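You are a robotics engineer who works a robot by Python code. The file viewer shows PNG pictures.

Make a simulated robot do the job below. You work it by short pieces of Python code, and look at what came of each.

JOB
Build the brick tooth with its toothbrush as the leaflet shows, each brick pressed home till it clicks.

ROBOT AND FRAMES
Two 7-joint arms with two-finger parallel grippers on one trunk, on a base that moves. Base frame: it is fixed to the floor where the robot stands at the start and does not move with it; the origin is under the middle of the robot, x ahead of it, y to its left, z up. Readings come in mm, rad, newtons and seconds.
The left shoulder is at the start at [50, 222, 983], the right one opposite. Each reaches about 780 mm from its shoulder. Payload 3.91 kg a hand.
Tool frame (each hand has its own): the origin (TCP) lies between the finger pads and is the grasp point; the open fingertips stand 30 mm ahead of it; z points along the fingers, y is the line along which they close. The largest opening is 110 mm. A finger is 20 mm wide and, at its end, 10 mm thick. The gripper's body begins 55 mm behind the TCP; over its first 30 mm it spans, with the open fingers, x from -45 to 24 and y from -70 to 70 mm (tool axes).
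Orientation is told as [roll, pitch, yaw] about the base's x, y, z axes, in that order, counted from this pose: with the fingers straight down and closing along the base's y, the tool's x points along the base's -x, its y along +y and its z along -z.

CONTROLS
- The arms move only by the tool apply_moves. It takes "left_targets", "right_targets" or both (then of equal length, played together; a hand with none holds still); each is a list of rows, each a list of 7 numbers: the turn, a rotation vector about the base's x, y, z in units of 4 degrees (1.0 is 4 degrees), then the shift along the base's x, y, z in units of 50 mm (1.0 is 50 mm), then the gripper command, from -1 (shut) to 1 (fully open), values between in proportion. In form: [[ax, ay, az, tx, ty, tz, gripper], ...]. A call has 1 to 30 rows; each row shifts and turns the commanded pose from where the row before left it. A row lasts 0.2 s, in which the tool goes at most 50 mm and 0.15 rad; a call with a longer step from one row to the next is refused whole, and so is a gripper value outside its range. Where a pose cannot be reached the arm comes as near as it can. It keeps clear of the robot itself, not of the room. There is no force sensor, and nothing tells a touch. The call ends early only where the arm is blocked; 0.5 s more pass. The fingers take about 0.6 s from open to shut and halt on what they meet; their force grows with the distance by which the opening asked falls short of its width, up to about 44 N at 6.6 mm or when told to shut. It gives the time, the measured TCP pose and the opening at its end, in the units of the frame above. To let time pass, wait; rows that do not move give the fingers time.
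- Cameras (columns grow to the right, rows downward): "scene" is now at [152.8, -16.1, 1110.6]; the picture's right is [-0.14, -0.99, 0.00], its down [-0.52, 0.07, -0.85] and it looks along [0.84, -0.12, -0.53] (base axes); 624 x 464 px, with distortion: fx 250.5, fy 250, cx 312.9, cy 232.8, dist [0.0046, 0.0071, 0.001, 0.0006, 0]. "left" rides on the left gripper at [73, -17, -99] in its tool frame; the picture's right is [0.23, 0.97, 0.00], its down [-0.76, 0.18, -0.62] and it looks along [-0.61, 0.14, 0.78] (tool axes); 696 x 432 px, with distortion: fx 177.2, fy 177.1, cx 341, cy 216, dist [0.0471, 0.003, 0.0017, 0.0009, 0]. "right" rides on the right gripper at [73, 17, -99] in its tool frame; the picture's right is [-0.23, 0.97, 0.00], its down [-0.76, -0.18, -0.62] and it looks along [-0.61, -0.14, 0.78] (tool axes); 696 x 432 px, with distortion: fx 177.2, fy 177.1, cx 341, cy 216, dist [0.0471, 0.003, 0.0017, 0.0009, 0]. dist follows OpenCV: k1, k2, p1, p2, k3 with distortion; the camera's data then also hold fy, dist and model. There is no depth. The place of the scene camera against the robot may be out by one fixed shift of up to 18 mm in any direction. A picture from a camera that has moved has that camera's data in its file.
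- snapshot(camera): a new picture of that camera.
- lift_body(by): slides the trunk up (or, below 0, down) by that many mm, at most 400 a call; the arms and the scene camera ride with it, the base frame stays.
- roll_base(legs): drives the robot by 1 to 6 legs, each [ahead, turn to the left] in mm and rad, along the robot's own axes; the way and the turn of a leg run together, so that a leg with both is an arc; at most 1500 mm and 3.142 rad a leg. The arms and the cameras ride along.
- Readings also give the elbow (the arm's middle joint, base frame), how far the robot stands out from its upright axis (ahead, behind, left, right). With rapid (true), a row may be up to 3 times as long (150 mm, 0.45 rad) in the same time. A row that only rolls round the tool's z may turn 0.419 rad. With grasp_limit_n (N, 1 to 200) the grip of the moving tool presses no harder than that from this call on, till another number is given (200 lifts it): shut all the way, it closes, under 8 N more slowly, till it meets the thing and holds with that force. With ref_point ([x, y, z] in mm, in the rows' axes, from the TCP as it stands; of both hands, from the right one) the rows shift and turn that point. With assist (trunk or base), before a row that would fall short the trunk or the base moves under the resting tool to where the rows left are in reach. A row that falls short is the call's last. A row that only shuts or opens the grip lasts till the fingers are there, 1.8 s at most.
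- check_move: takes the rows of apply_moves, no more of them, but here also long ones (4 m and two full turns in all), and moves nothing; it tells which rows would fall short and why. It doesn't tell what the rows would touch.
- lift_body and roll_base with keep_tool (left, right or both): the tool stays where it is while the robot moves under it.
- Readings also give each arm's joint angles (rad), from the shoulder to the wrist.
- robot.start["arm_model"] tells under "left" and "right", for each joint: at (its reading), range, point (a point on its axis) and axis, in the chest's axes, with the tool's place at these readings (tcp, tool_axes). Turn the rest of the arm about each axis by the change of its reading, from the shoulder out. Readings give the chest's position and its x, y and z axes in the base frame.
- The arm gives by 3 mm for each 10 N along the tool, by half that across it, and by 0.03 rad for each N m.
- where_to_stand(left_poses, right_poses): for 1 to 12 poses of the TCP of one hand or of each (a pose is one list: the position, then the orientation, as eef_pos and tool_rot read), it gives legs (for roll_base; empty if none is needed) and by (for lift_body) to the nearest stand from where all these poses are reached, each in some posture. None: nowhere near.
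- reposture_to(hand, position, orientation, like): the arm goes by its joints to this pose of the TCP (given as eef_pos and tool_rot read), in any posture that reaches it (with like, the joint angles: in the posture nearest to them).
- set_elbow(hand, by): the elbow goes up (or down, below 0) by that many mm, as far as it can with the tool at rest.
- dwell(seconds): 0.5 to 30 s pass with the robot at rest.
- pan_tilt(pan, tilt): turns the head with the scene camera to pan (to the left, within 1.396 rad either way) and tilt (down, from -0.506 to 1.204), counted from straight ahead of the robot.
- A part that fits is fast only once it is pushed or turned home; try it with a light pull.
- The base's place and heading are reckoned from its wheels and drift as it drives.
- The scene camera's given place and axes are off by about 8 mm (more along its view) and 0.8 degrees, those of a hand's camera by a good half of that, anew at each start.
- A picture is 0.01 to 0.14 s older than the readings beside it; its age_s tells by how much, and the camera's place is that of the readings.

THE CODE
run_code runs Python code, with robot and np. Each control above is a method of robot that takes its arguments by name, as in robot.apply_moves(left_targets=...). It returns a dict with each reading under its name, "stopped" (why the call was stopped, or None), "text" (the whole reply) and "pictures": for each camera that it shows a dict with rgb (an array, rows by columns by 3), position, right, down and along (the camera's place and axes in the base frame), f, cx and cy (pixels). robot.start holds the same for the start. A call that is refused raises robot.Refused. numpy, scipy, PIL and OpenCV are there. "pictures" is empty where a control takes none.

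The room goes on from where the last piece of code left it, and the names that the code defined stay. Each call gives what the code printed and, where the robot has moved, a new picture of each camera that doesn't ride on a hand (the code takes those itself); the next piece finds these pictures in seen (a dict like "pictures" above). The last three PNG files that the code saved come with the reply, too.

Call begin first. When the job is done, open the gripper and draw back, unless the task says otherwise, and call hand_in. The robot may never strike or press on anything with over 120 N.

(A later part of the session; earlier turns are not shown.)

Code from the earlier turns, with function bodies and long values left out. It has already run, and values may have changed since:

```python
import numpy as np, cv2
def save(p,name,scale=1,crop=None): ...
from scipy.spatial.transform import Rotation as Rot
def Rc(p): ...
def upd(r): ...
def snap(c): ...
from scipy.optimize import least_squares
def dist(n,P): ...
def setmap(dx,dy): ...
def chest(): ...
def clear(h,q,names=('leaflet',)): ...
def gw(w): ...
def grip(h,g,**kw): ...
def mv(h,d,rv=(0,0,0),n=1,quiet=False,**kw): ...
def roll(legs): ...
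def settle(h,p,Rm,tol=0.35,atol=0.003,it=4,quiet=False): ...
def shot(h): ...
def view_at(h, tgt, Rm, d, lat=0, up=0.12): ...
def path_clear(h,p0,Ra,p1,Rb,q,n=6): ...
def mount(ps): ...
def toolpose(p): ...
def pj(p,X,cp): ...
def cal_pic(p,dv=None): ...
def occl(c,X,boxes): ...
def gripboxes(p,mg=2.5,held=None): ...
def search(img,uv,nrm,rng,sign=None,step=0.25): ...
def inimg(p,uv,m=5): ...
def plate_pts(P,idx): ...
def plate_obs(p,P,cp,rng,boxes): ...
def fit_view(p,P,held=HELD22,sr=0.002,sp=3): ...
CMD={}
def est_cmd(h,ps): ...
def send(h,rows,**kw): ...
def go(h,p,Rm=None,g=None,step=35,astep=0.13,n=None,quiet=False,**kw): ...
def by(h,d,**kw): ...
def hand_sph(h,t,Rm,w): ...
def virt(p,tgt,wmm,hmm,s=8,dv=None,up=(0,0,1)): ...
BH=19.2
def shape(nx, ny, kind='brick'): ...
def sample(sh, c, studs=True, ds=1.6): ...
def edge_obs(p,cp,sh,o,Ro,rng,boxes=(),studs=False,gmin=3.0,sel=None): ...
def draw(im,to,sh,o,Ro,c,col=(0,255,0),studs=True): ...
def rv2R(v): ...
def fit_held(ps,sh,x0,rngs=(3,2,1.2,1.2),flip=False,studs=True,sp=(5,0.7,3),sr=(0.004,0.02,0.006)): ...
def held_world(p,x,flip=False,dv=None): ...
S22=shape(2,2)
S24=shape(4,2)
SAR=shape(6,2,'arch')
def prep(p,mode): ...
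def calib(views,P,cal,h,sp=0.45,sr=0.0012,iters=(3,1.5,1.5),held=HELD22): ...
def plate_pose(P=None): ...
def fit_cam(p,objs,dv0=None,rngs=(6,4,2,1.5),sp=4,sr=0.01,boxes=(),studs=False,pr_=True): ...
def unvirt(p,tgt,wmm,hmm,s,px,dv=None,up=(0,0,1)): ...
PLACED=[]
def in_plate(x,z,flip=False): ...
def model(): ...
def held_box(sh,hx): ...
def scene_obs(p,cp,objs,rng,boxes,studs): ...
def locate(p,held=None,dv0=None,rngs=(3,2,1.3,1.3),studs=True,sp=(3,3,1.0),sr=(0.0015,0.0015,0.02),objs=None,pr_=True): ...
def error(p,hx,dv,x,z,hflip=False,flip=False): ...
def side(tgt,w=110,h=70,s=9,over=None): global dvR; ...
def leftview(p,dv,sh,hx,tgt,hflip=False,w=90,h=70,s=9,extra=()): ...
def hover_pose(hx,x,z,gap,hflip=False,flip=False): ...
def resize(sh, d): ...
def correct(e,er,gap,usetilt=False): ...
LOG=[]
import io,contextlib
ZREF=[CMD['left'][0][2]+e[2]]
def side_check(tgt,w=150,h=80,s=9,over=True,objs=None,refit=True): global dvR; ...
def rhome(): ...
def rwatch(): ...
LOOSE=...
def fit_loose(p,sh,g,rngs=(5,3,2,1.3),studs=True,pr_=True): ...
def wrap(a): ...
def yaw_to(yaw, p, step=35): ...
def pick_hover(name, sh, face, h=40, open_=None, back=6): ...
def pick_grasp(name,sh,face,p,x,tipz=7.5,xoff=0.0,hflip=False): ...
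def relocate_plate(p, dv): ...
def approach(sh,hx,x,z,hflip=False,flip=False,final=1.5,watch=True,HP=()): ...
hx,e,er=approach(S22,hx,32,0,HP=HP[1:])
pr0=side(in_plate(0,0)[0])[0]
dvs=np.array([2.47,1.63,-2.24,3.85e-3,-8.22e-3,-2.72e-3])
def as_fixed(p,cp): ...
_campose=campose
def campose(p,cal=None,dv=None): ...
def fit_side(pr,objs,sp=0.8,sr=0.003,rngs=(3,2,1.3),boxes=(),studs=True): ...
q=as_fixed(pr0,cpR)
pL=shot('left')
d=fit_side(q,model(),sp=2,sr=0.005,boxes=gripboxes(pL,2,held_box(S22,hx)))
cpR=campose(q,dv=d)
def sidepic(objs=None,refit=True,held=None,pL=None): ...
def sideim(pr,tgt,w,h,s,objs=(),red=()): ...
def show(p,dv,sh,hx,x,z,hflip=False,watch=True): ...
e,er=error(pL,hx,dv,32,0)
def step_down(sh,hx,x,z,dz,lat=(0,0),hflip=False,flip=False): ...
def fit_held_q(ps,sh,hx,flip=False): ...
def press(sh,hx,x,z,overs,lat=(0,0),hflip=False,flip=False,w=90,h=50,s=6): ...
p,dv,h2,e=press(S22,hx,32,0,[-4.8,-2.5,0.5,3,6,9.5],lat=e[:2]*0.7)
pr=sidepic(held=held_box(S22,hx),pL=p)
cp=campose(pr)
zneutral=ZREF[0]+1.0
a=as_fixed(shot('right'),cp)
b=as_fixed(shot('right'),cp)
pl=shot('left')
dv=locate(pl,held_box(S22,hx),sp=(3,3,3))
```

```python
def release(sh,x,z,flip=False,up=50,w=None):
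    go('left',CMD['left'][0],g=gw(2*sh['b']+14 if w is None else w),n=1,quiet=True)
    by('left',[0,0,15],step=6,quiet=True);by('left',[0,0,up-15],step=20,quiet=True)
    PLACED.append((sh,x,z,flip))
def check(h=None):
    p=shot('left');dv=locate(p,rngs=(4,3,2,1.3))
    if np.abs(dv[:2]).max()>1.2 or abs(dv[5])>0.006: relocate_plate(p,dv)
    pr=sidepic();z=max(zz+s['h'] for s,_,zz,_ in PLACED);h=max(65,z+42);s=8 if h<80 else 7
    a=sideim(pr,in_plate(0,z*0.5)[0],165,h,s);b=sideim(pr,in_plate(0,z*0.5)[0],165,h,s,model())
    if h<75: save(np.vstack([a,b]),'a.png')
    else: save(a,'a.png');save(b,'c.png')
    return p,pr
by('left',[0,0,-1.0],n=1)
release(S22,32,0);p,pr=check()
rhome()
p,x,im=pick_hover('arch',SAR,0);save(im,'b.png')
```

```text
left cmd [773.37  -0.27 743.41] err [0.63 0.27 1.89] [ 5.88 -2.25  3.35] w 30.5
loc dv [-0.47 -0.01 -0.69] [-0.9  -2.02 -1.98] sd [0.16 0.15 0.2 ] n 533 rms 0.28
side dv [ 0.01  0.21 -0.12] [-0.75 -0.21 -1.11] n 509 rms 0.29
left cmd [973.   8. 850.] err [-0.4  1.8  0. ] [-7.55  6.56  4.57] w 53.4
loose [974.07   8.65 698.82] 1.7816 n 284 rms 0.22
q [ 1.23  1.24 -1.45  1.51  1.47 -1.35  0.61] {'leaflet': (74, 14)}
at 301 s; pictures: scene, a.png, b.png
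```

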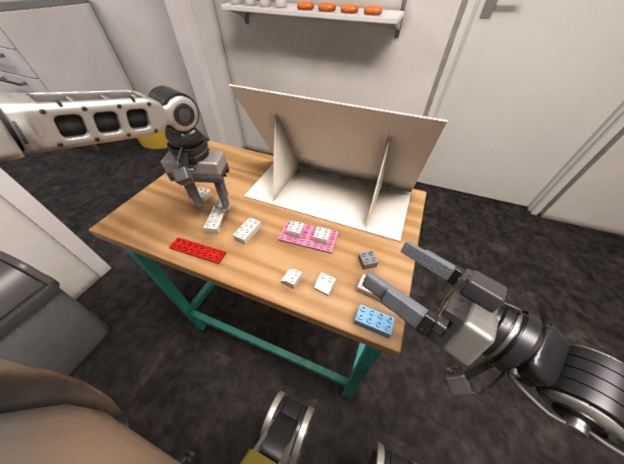

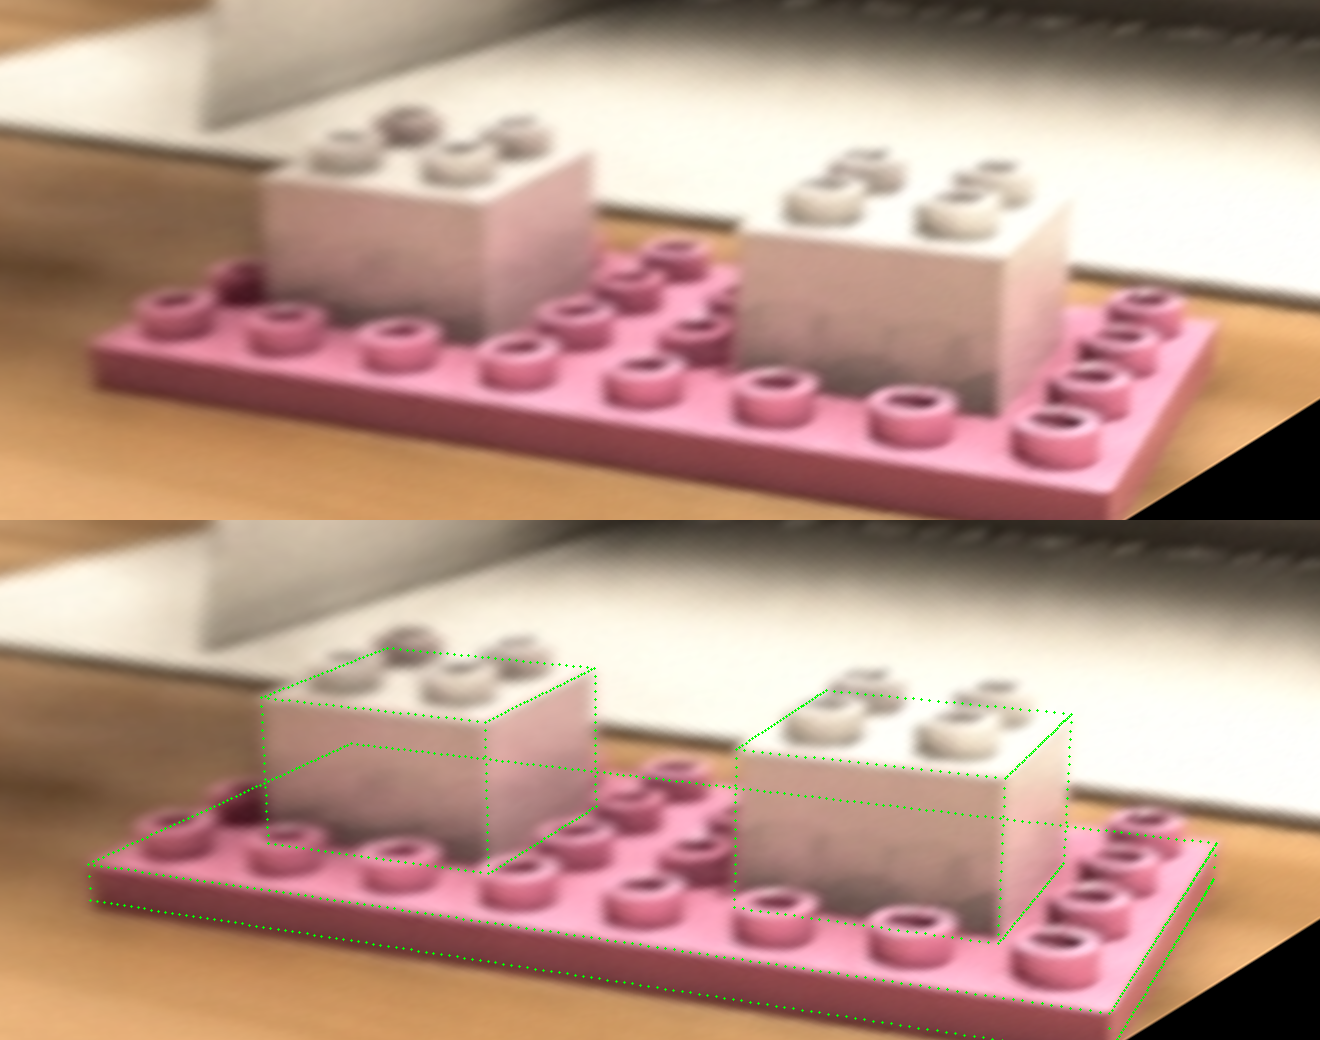

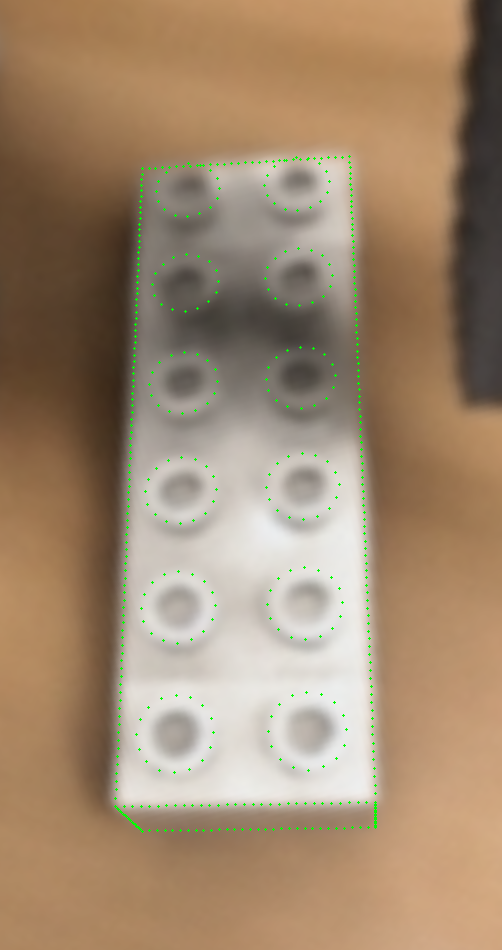

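```python
def sync(p,k=0.4):
    h=p['hand'];t,Rt=toolpose(p);c,Rm=CMD[h]
    rv=0.6*Rot.from_matrix(Rt@Rm.T).as_rotvec()+0.4*Rot.from_matrix(p['R']@Rm.T).as_rotvec()
    CMD[h]=(c+k*(t-c),rv2R(k*rv)@Rm);return t-c,rv*1000
print(sync(p,0.7))
for d in ((0,0,4),(0,0,-4),(0,0,-4)):
    by('left',d,quiet=True);p=shot('left');print(sync(p,0.4))
x=fit_loose(p,SAR,LOOSE['arch'])
hx,HP,im=pick_grasp('arch',SAR,0,p,x,tipz=6);save(im,'a.png')
```

```text
(array([ 1.66,  0.82, -0.13]), array([-6.74,  4.09,  1.19]))
(array([-0.23, -1.22,  0.48]), array([-2.57,  2.28,  1.15]))
(array([0.51, 0.39, 0.47]), array([-0.39,  0.98,  0.49]))
(array([ 0.08,  0.25, -0.03]), array([-0.2 ,  0.62, -0.16]))
loose [973.59   8.56 699.72] 1.7827 n 293 rms 0.23
loose [974.14   7.97 699.78] 1.7861 n 190 rms 0.22
brick in tool [-0.08  1.24 37.04] yaw err 0.0047
left cmd [973.24   8.34 736.5 ] err [ 0.06 -0.74 -0.1 ] [ 3.14 -0.35 -0.09] w 30.1
held [-2.38  0.46 37.67] [ -0.51 -73.85  11.29] sd [0.12 0.1  0.31] [2.05 4.07 1.8 ] n 171 rms 0.29751909567962276
held [-0.32  0.21 37.16] [-0.2  -9.3  -1.44] sd [0.08 0.08 0.23] [1.93 2.55 1.44] n 186 rms 0.1864680430414865
at 311 s; pictures: scene, a.png
```

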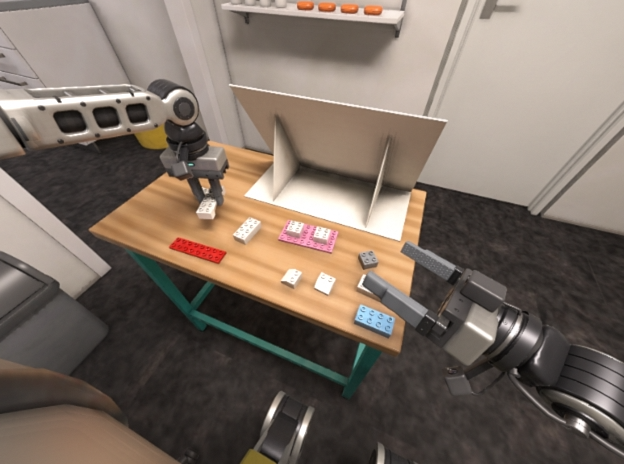

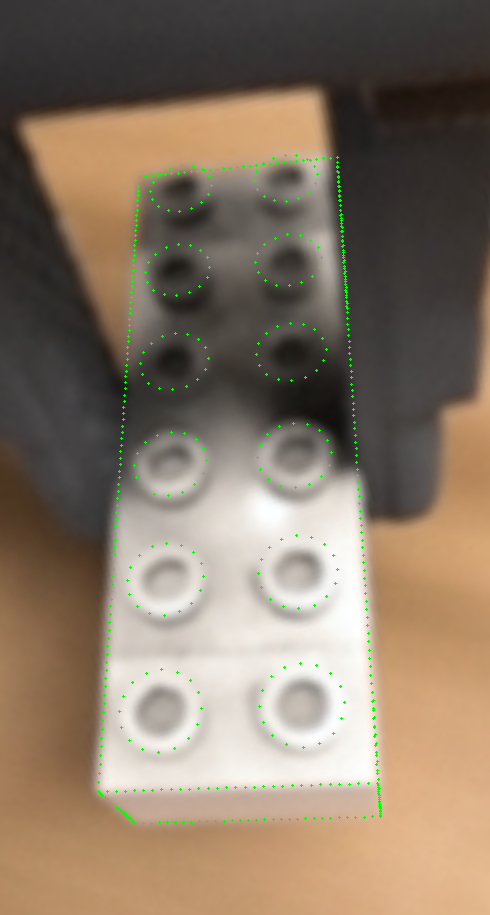

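```python
hx[4]=-0.004
hx,e,er=approach(SAR,hx,0,BH,HP=HP[1:])
```

```text
left cmd [742.17   0.61 800.  ] err [-1.87 -0.21 -1.3 ] [-4.1  -3.89 -0.74] w 30.1
q [ 1.37  0.76 -1.52  1.63  1.42 -1.49 -0.6 ] {'leaflet': (15, 16)}
loc dv [-0.27  0.61  0.62] [-0.22  0.19 -2.45] sd [0.12 0.15 0.31] n 166 rms 0.25
err [  0.07   0.49 -24.19] [ 4.48 -2.06 -1.27]
held [-0.39  0.31 37.44] [-0.35 -7.33 -1.68] sd [0.07 0.07 0.2 ] [1.91 2.27 1.34] n 556 rms 0.18638152110215425
loc dv [1.18 0.84 0.79] [-0.08 -0.31 -0.53] sd [0.13 0.13 0.28] n 146 rms 0.26
err [-0.16  0.11 -8.65] [ 3.86 -4.32 -0.95]
loc dv [0.81 0.83 0.05] [ 0.02 -0.26 -2.54] sd [0.12 0.14 0.26] n 137 rms 0.26
err [ 0.15 -0.94 -6.72] [0.98 4.34 0.31]
side dv [-0.19 -0.87 -0.86] [ 1.33 -1.16 -0.77] n 413 rms 0.33
at 320 s; pictures: scene, a.png, b.png
```

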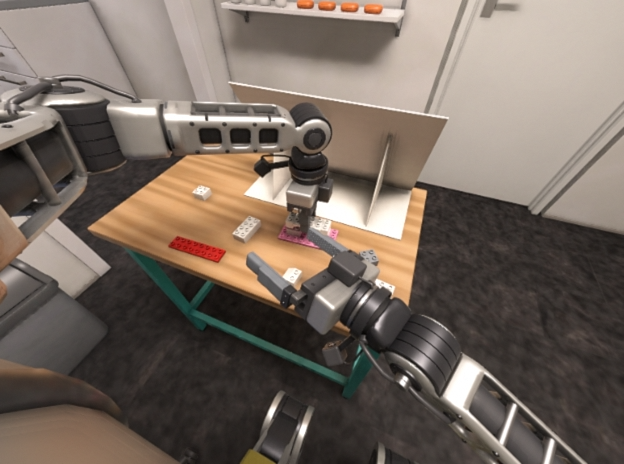

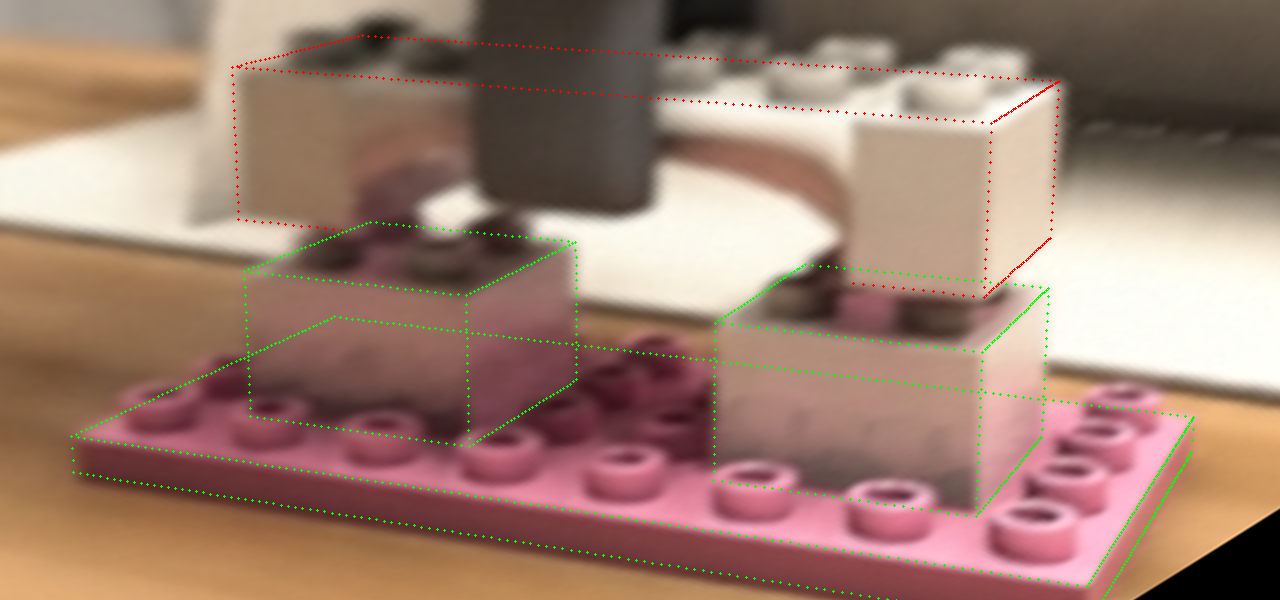

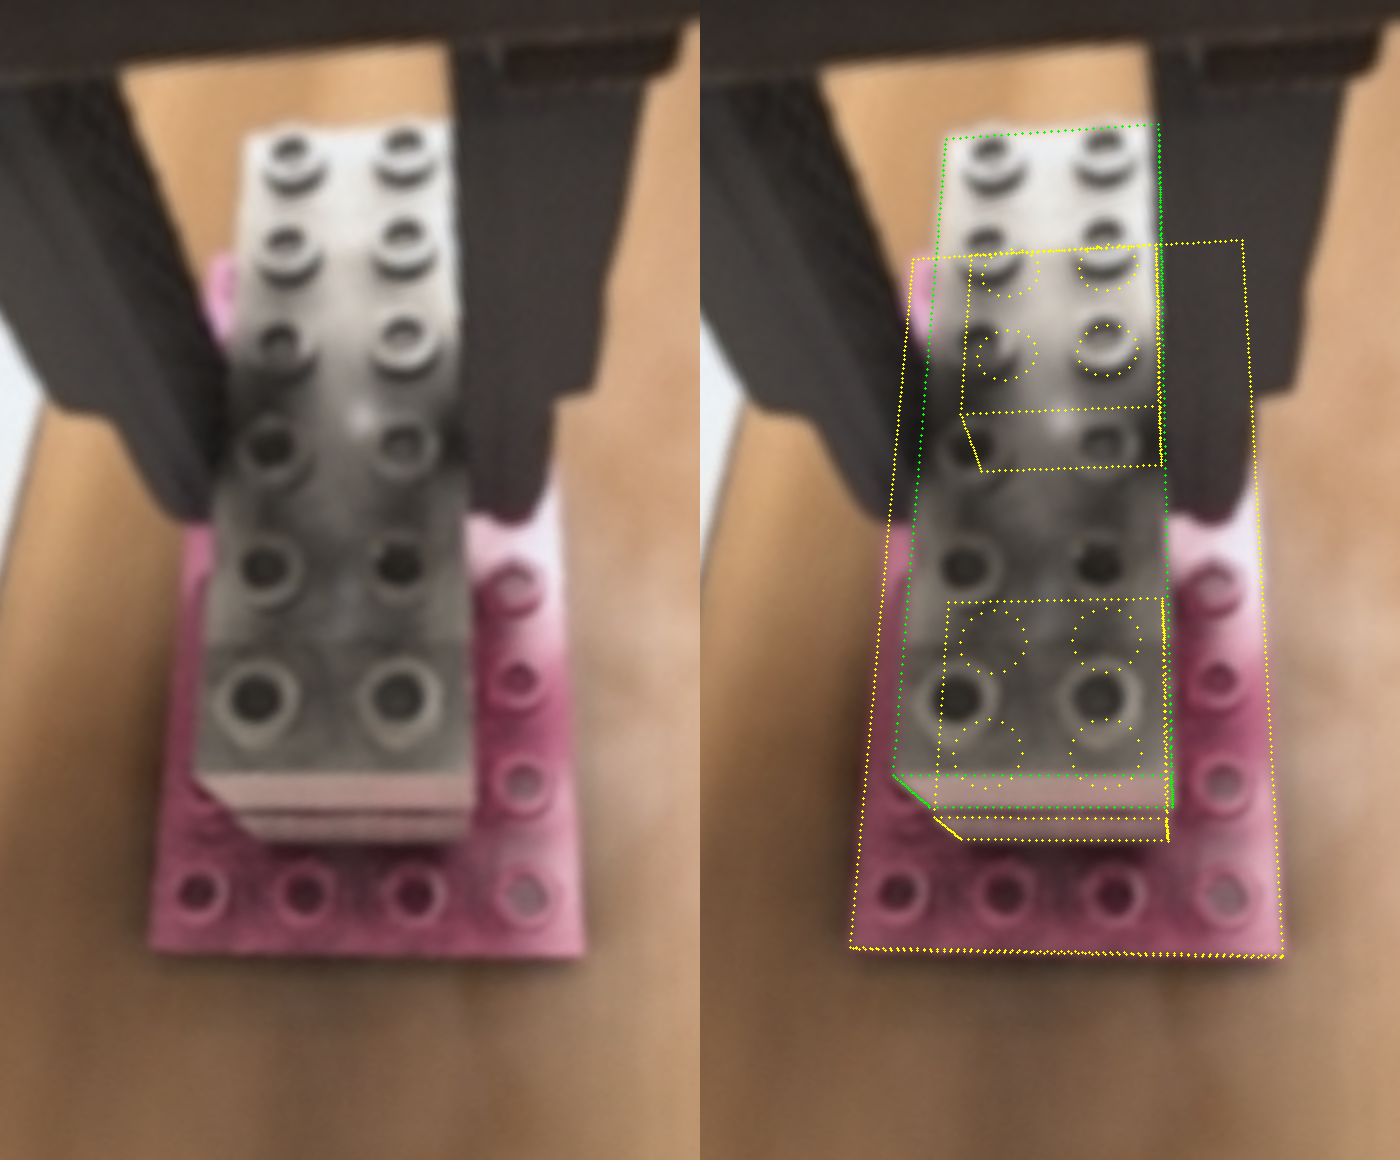

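```python
def fine(sh,hx,x,z,e,gap=5.3,hflip=False,flip=False,tol=0.45,it=3):
    for i in range(it):
        g=gap+(0.9 if i%2 else 0)
        by('left',[e[0]*0.8,e[1]*0.8,e[2]+g],n=1,quiet=True)
        p=shot('left');dv=locate(p,held_box(sh,hx),pr_=False);e,er=error(p,hx,dv,x,z,hflip,flip);print('fine err',e,er*1000)
        if np.abs(e[:2]).max()<tol: break
    ZREF[0]=CMD['left'][0][2]+e[2]
    return e
e=fine(SAR,hx,0,BH,e)
```

```text
fine err [ 0.7   0.   -5.02] [2.02 2.99 1.14]
fine err [-0.59  0.77 -6.05] [0.94 3.2  0.56]
fine err [-0.37 -0.24 -6.04] [0.1  2.51 1.35]
at 323 s; pictures: scene
```

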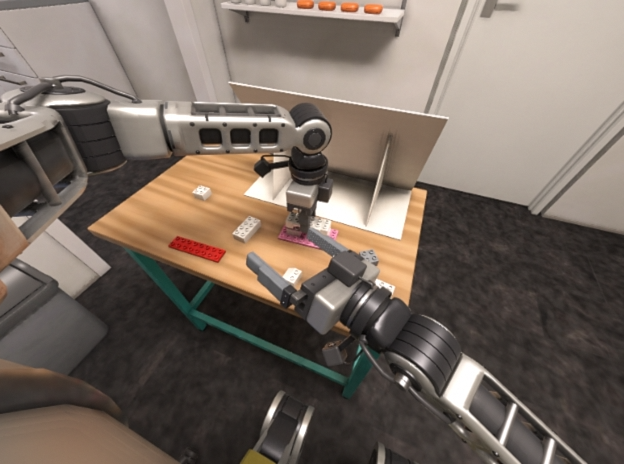

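```python
p,dv,h2,e=press(SAR,hx,0,BH,[-4.6,-2.5],lat=(-0.1,-0.1),w=130,h=55,s=6)
```

```text
side dv [-0.19 -0.84 -0.86] [ 1.58 -1.28 -0.47] n 401 rms 0.32
cmd below seat -4.6 gap 4.05 F~-2 lat [-0.06  0.16] rot [ 0.81  3.39 -1.79] slip [-0.31  0.14  0.26] -6 dv [ 0.12  0.69 -0.46] w 30.1
cmd below seat -2.5 gap 3.48 F~3 lat [-0.05  0.15] rot [ 1.65  3.13 -0.98] slip [-0.31  0.16  0.26] -6 dv [-0.13  0.27 -0.8 ] w 30.1
at 327 s; pictures: scene, a.png
```

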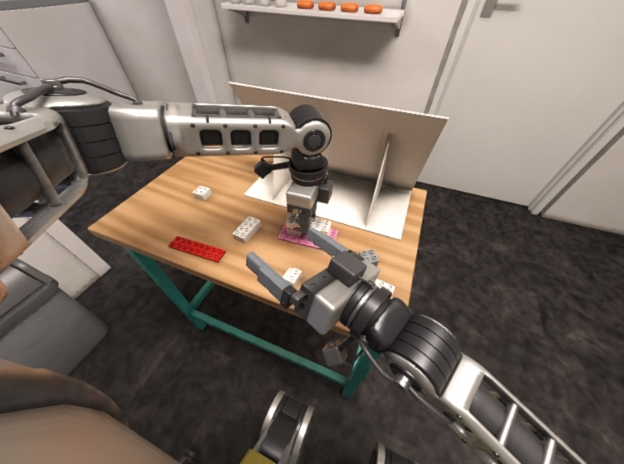

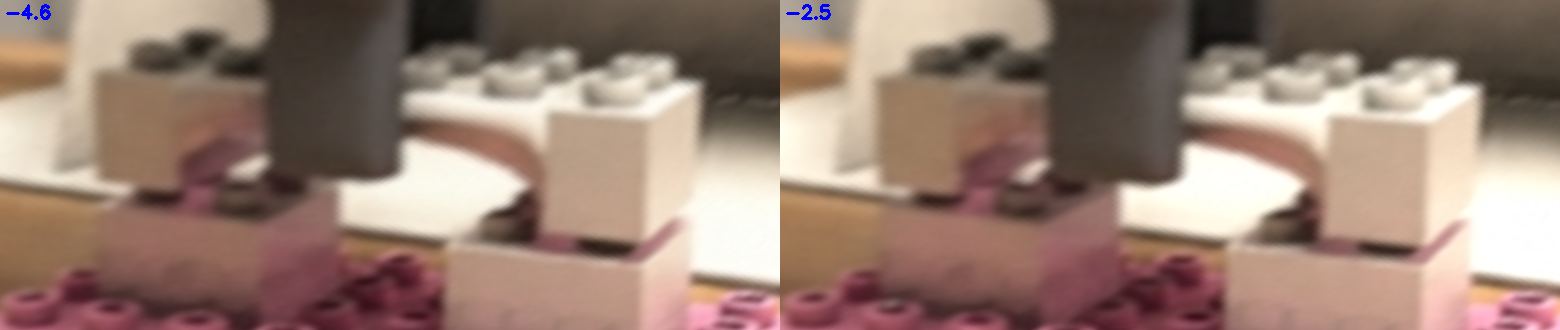

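```python
p,dv,h2,e=press(SAR,hx,0,BH,[1,4,7,10.5],w=130,h=55,s=6)
```

```text
side dv [-0.37 -0.83 -0.52] [ 0.44 -0.53 -0.29] n 387 rms 0.35
cmd below seat 1.0 gap 2.30 F~11 lat [-0.06  0.16] rot [ 2.51  5.6  -1.01] slip [-0.37  0.17  0.25] -8 dv [-0.05  0.13 -0.2 ] w 30.1
cmd below seat 4.0 gap 0.75 F~16 lat [-0.06  0.17] rot [ 1.63  4.47 -1.18] slip [ 0.63 -0.06  0.1 ] 23 dv [ 0.47 -0.04  0.27] w 30.1
cmd below seat 7.0 gap 0.29 F~24 lat [0.01 0.17] rot [ 0.16 -0.98 -1.07] slip [ 0.56 -0.05  0.1 ] 21 dv [ 0.27  0.2  -0.07] w 30.1
cmd below seat 10.5 gap 0.26 F~36 lat [-0.01  0.19] rot [ 0.06 -0.7  -0.92] slip [ 0.51 -0.04  0.08] 19 dv [ 0.36  0.23 -0.09] w 30.1
at 336 s; pictures: scene, a.png
```

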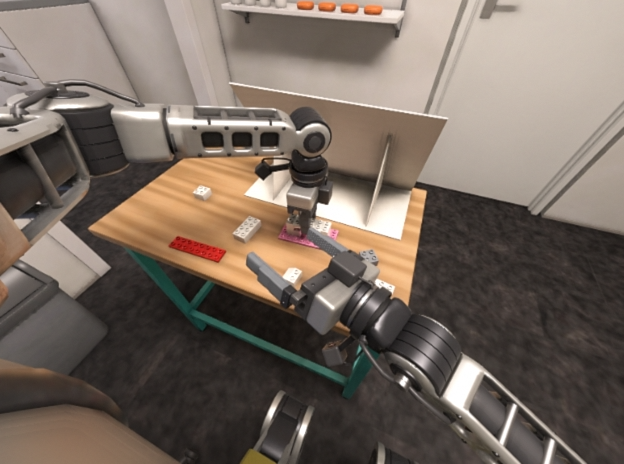

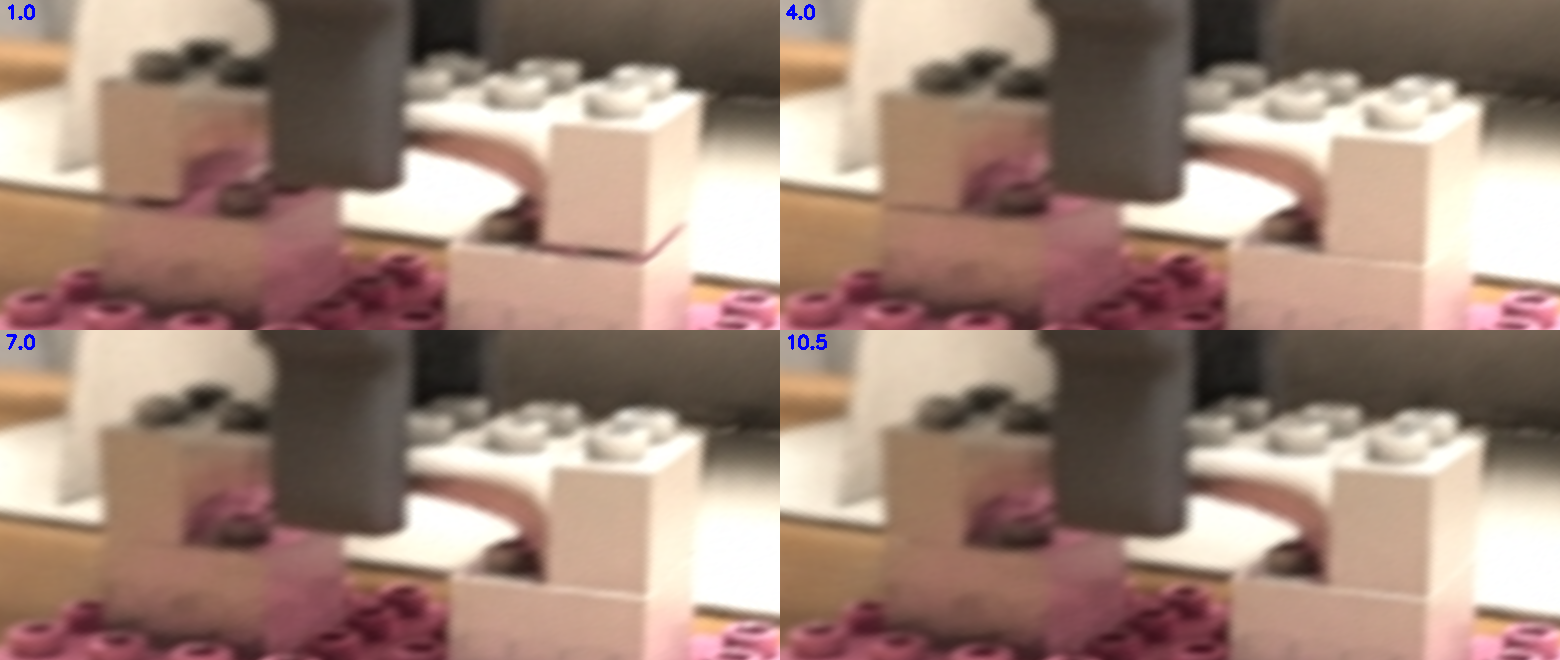

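```python
def unload(extra=0.0):
    go('left',[*CMD['left'][0][:2],ZREF[0]+extra],step=2.5,quiet=True)
unload();release(SAR,0,BH);p,pr=check();print(sync(p,0.3))
rhome()
p,x,im=pick_hover('w24b',S24,0);save(im,'b.png');print(sync(p,0.3))
```

```text
loc dv [ 0.58  0.77 -0.35] [-3.24 -1.92  0.45] sd [0.15 0.15 0.19] n 513 rms 0.24
side dv [ 0.17  0.13 -0.46] [2.71 1.77 0.46] n 555 rms 0.42
(array([-0.48,  0.11, -0.06]), array([-5.52, -1.75,  4.13]))
left cmd [882.5  30.  850. ] err [ 1.1 -1.5 -0.3] [4.49 2.19 2.6 ] w 53.0
loose [881.06  29.59 699.32] 1.3749 n 204 rms 0.22
q [ 1.21  1.15 -1.44  1.73  1.4  -1.4   0.52] {'leaflet': (93, 13)}
(array([-0.54, -1.54, -0.37]), array([ 5.1 , -0.16, -1.7 ]))
at 347 s; pictures: scene, a.png, c.png, b.png
```

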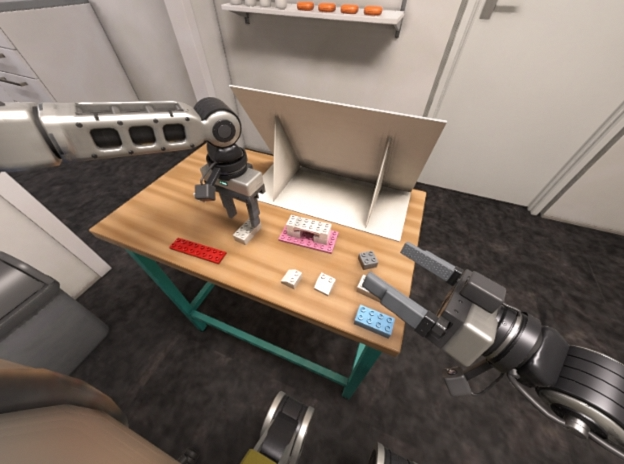

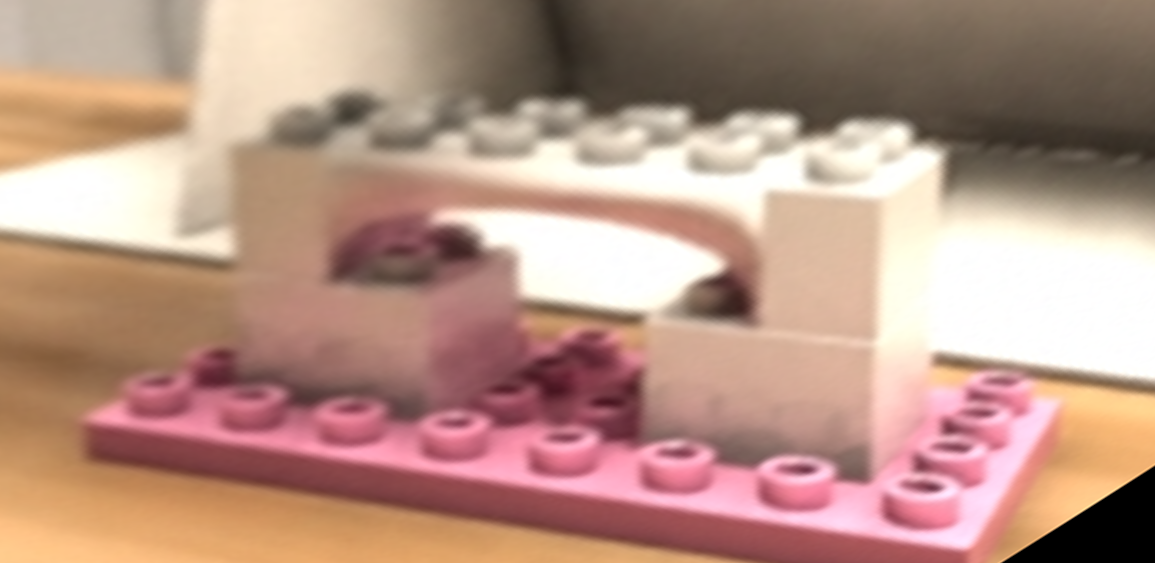

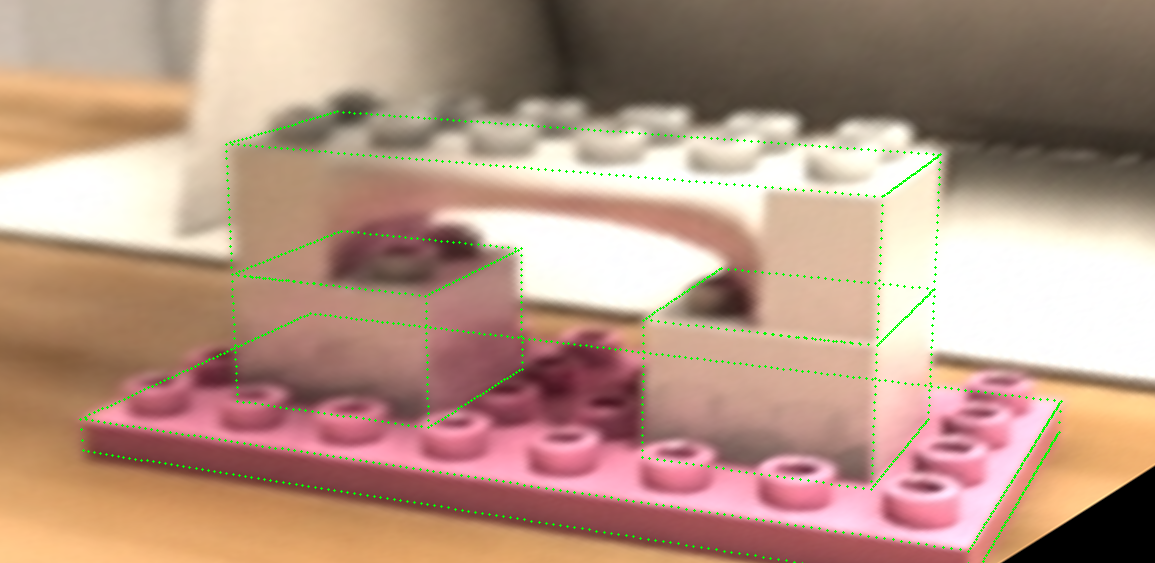

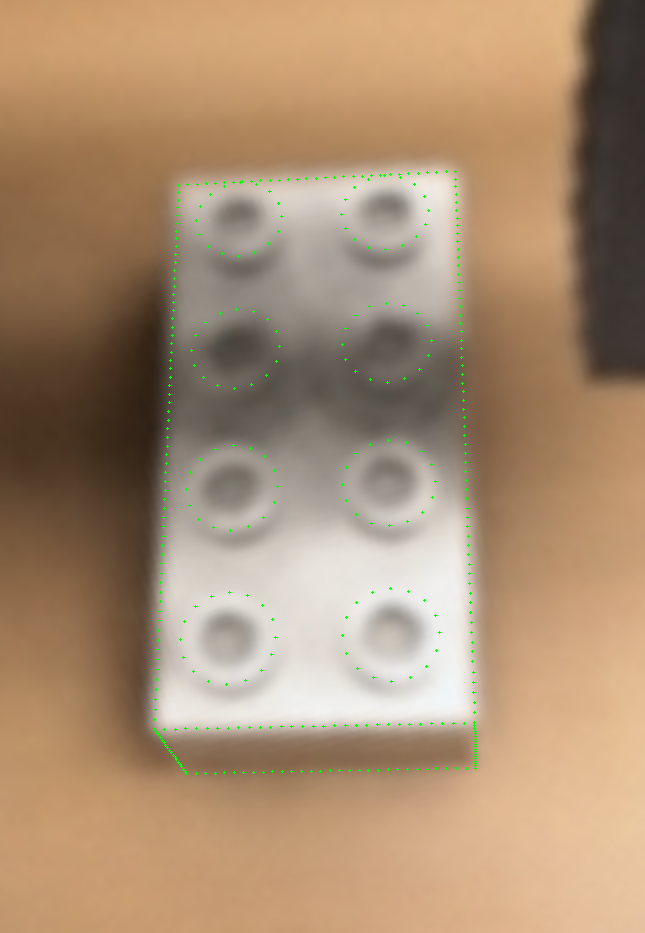

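```python
hx,HP,im=pick_grasp('w24b',S24,0,p,x,tipz=5,xoff=8);save(im,'c.png')
assert abs(hx[4])<0.015 and abs(hx[0]+8)<2.5
hx,e,er=approach(S24,hx,-32,2*BH,HP=HP[1:])
```

```text
loose [881.58  30.47 699.79] 1.3807 n 141 rms 0.2
brick in tool [-7.65  0.7  36.01] yaw err 0.001
left cmd [882.69  38.57 735.5 ] err [-0.49 -0.67  0.7 ] [5.1  0.02 3.66] w 30.3
held [-7.68  0.19 35.7 ] [ 0.   -7.48 -2.5 ] sd [0.15 0.1  0.33] [1.93 3.3  1.92] n 143 rms 0.16503062958246484
held [-7.76  0.12 35.46] [  0.1  -13.41  -0.37] sd [0.15 0.1  0.34] [1.92 3.38 1.84] n 145 rms 0.1530011916672161
left cmd [717.62   1.12 813.66] err [-0.72  0.18 -0.66] [-5.07 -2.89  4.19] w 30.3
q [ 1.38  0.7  -1.51  1.62  1.42 -1.52 -0.55] {'leaflet': (17, 16)}
loc dv [ 0.35  1.19 -0.45] [-5.18 -0.35 -0.14] sd [0.13 0.16 0.21] n 380 rms 0.21
err [ -0.47  -0.89 -24.44] [  8.24 -11.03   1.83]
held [-7.95  0.18 35.74] [  0.42 -12.21   0.95] sd [0.13 0.09 0.27] [1.95 2.66 1.83] n 418 rms 0.19993099298623923
loc dv [ 0.7   0.5  -0.29] [-4.36 -0.62 -1.5 ] sd [0.11 0.14 0.2 ] n 360 rms 0.2
err [-0.12  0.26 -9.35] [  6.93 -10.06   3.  ]
loc dv [ 0.17  1.26 -0.23] [-2.92 -0.28 -1.62] sd [0.1  0.1  0.19] n 389 rms 0.2
err [-0.28  0.65 -5.33] [-6.16 -2.79 -5.95]
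side dv [ 0.14 -0.84 -0.84] [-0.74 -0.05  1.26] n 498 rms 0.39
at 364 s; pictures: scene, c.png, a.png, b.png
```

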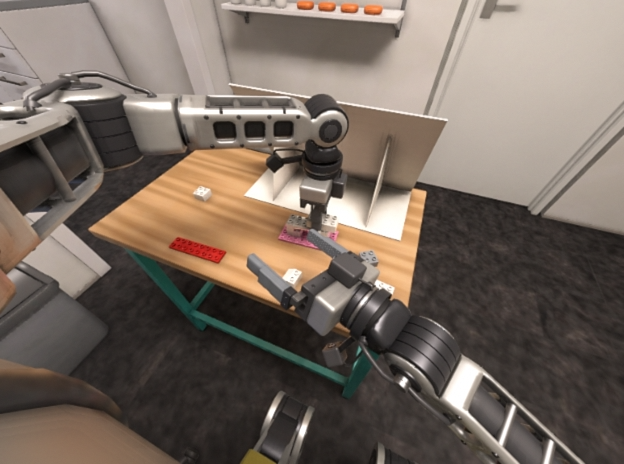

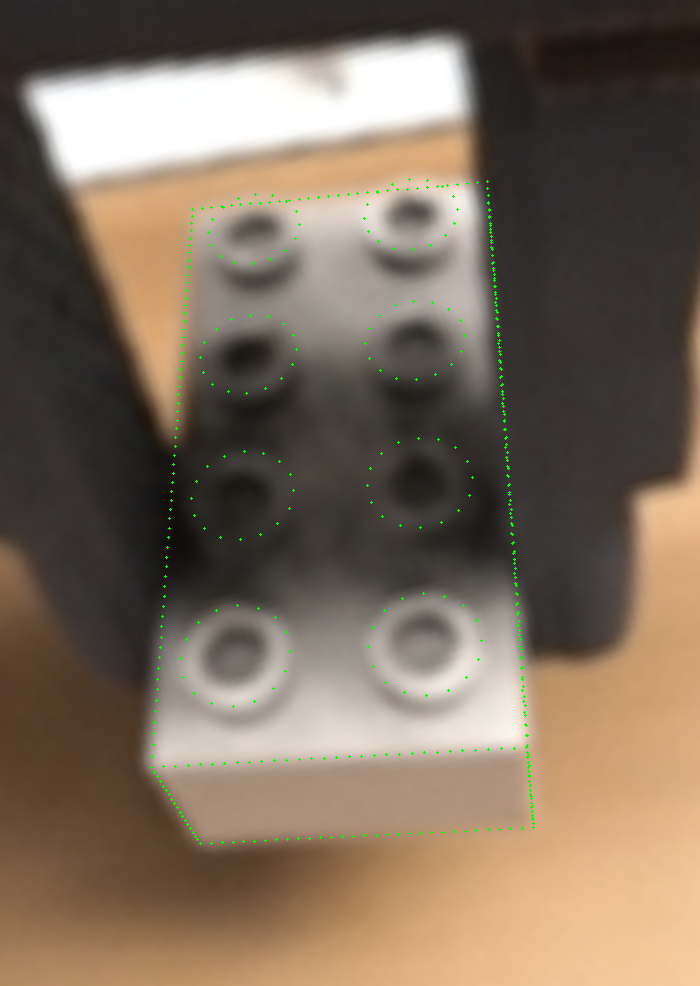

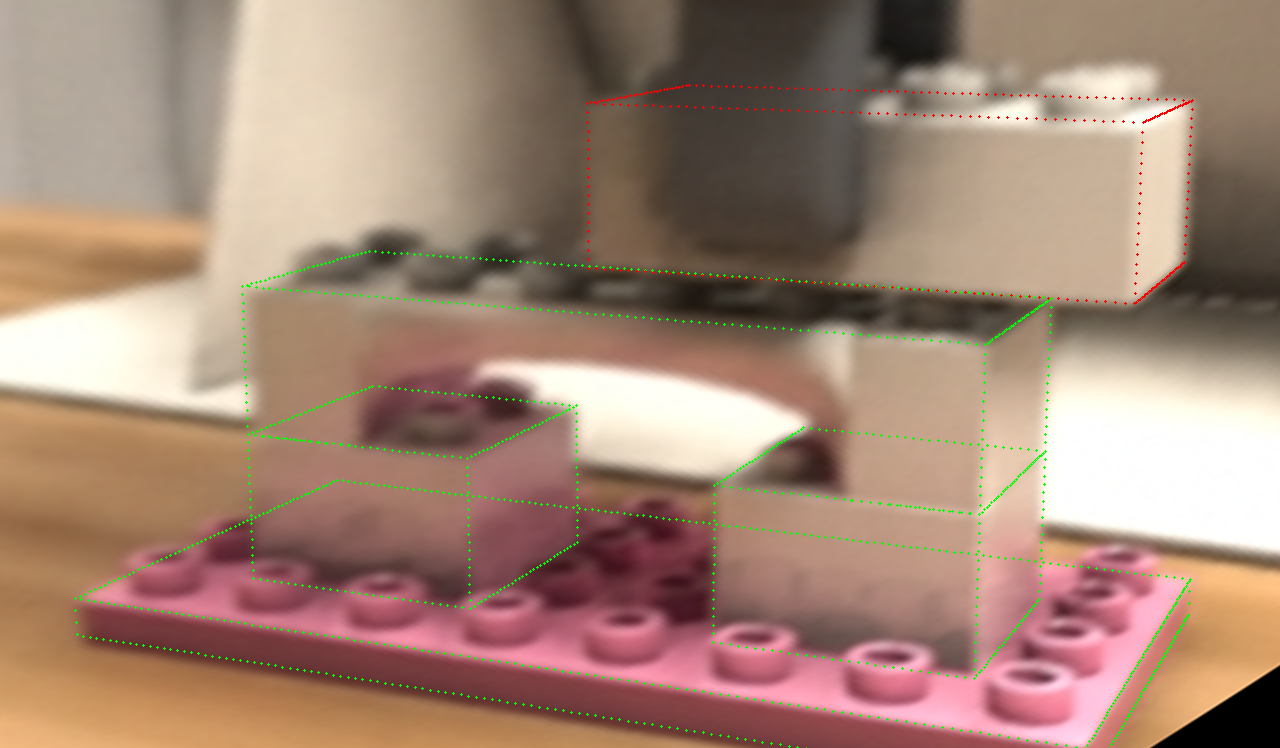

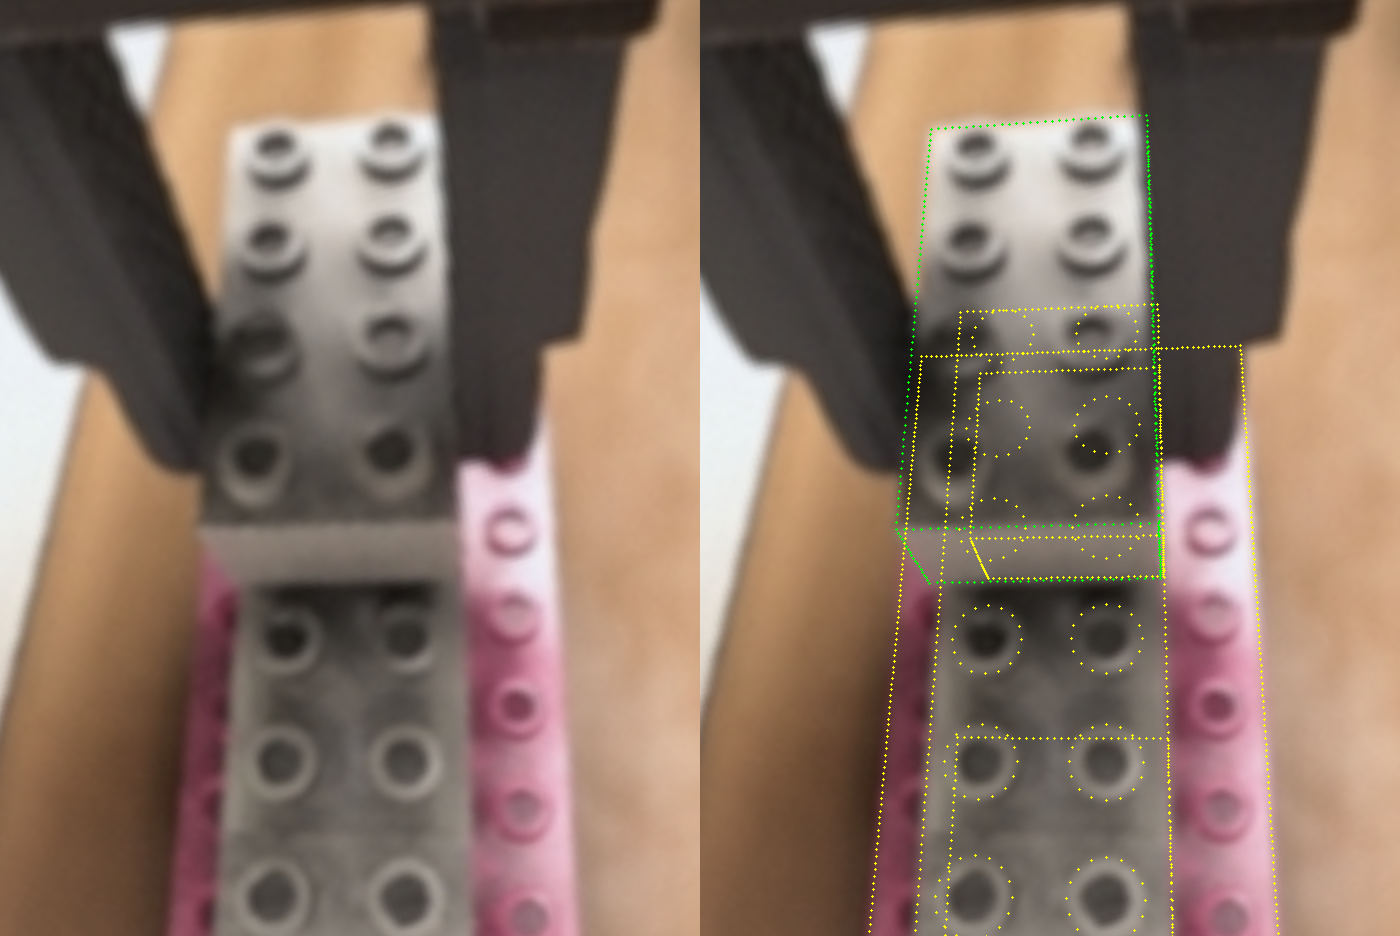

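```python
p,dv,h2,e=press(S24,hx,-32,2*BH,[-4.4,-2],lat=(-0.2,0.5),w=130,h=55,s=6)
if np.abs(e[:2]).max()<0.7:
    p,dv,h2,e=press(S24,hx,-32,2*BH,[2,6,9.5,13],w=130,h=55,s=6)
```

```text
side dv [ 0.15 -0.99 -0.87] [-1.1   0.02  1.1 ] n 500 rms 0.39
cmd below seat -4.4 gap 4.42 F~0 lat [-0.33  0.62] rot [-5.78 -3.76 -5.52] slip [-0.15  0.06  0.2 ] 2 dv [ 0.74  0.64 -0.37] w 30.3
cmd below seat -2.0 gap 4.14 F~7 lat [-0.26  0.67] rot [-5.87 -4.31 -4.56] slip [-0.15  0.07  0.27] 3 dv [ 0.74  0.96 -0.32] w 30.3
side dv [ 0.19 -0.45 -0.49] [-0.47 -0.15  1.33] n 490 rms 0.4
cmd below seat 2.0 gap 4.21 F~21 lat [-0.23  0.67] rot [-4.93 -4.67 -4.71] slip [-0.19  0.08  0.32] 3 dv [ 0.83  1.09 -0.22] w 30.3
cmd below seat 6.0 gap 4.36 F~35 lat [-0.22  0.59] rot [-1.77 -6.03 -4.91] slip [-0.18  0.05  0.27] 2 dv [ 1.08  1.18 -0.02] w 30.3
cmd below seat 9.5 gap 4.19 F~46 lat [-0.18  0.74] rot [-4.19 -5.43 -4.95] slip [-0.21  0.08  0.39] 3 dv [ 1.21  1.05 -0.18] w 30.3
cmd below seat 13.0 gap 4.29 F~58 lat [-0.11  0.63] rot [-1.8  -5.16 -4.7 ] slip [-0.2   0.07  0.37] 3 dv [ 1.27  1.33 -0.06] w 30.3
at 376 s; pictures: scene, a.png
```

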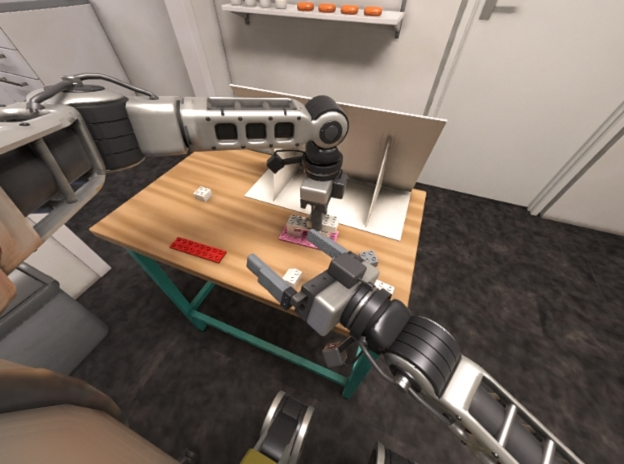

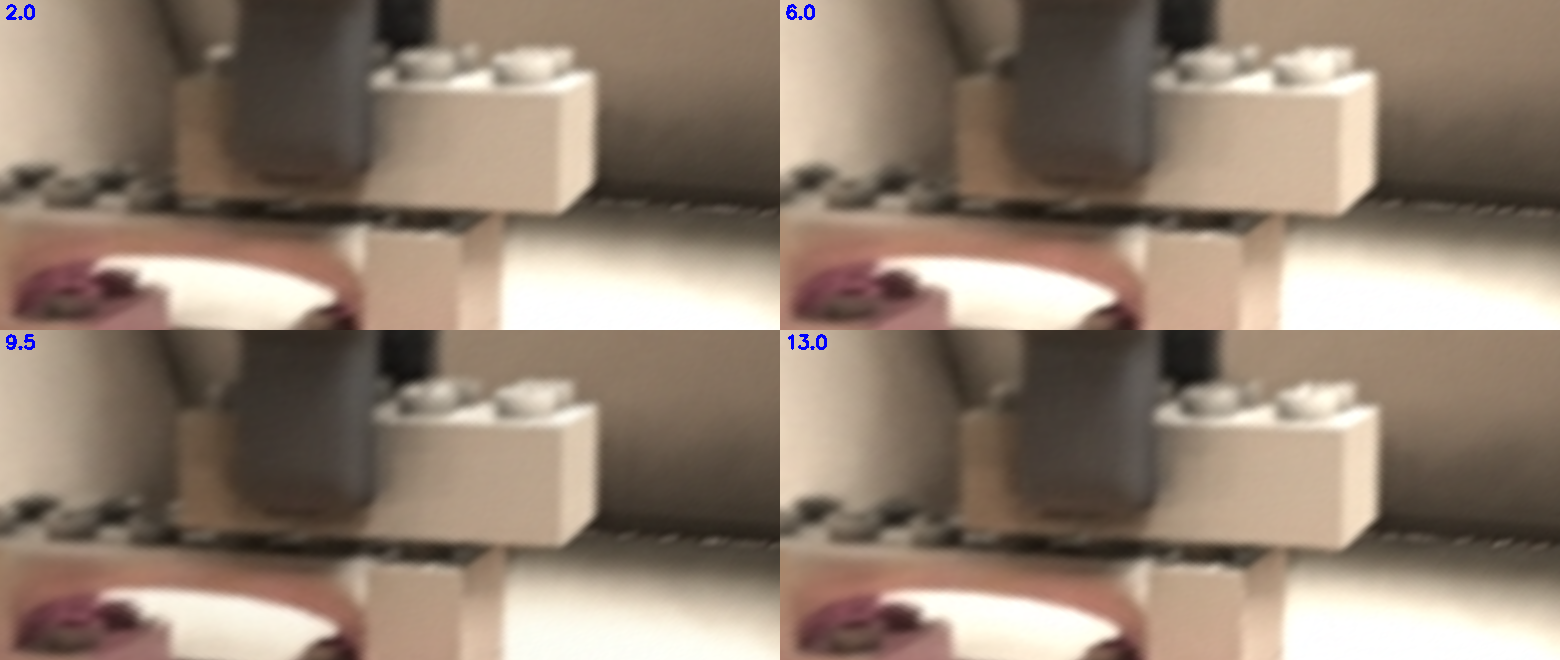

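```python
def refine(sh,hx,x,z,e,er,gap=5.4,hflip=False,flip=False,tol=0.22,atol=0.0025,it=6,up=7,off=(0,0)):
    # e, er: last seen error; rise, shift, and come straight down again
    for i in range(it):
        p0,Ra=CMD['left'];k=0.85 if i<2 else 0.6
        xy=p0[:2]+e[:2]*k;Rm=rv2R([0,0,er[2]*k])@Ra;zh=ZREF[0]+gap
        go('left',[p0[0]+off[0],p0[1]+off[1],zh+up],step=4,quiet=True)
        go('left',[xy[0]+off[0],xy[1]+2,zh+up+1],rv2R([0,0,0.015])@Rm,n=1,quiet=True)
        go('left',[xy[0]+off[0],xy[1],zh+up-2],Rm,n=2,quiet=True)
        go('left',[xy[0],xy[1],zh],Rm,n=3,quiet=True)
        p=shot('left');dv=locate(p,held_box(sh,hx),pr_=False,sr=(0.002,0.002,0.02));e,er=error(p,hx,dv,x,z,hflip,flip);print('refine',e,er*1000)
        ZREF[0]=0.5*ZREF[0]+0.5*(CMD['left'][0][2]+e[2])
        if np.abs(e[:2]).max()<tol and abs(er[2])<atol: break
    return e,er,p,dv
go('left',[*CMD['left'][0][:2],ZREF[0]+5.5],step=3)
p=shot('left');hx=fit_held([p],S24,hx,sp=(1,0.3,0.5),sr=(0.002,0.004,0.004));dv=locate(p,held_box(S24,hx));e,er=error(p,hx,dv,-32,2*BH);print(e,er*1000)
e,er,p,dv=refine(S24,hx,-32,2*BH,e,er)
```

```text
left cmd [716.86   0.94 785.54] err [ 1.24 -1.74 -0.04] [-1.15 -0.07  3.4 ] w 30.3
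held [-8.03  0.22 35.84] [  0.85 -10.29   1.78] sd [0.13 0.09 0.28] [1.99 2.88 1.96] n 140 rms 0.2220626362086727
loc dv [ 0.43  1.3  -0.64] [-3.33 -2.02 -1.2 ] sd [0.15 0.11 0.21] n 387 rms 0.22
[-0.58  0.73 -5.46] [-5.66 -1.34 -4.89]
refine [-0.12 -0.43 -5.51] [-4.47 -1.27 -4.35]
refine [-0.17 -0.22 -5.53] [-6.51 -1.57  4.39]
refine [ 0.22  0.01 -5.  ] [-6.78 -0.73  0.65]
at 389 s; pictures: scene
```

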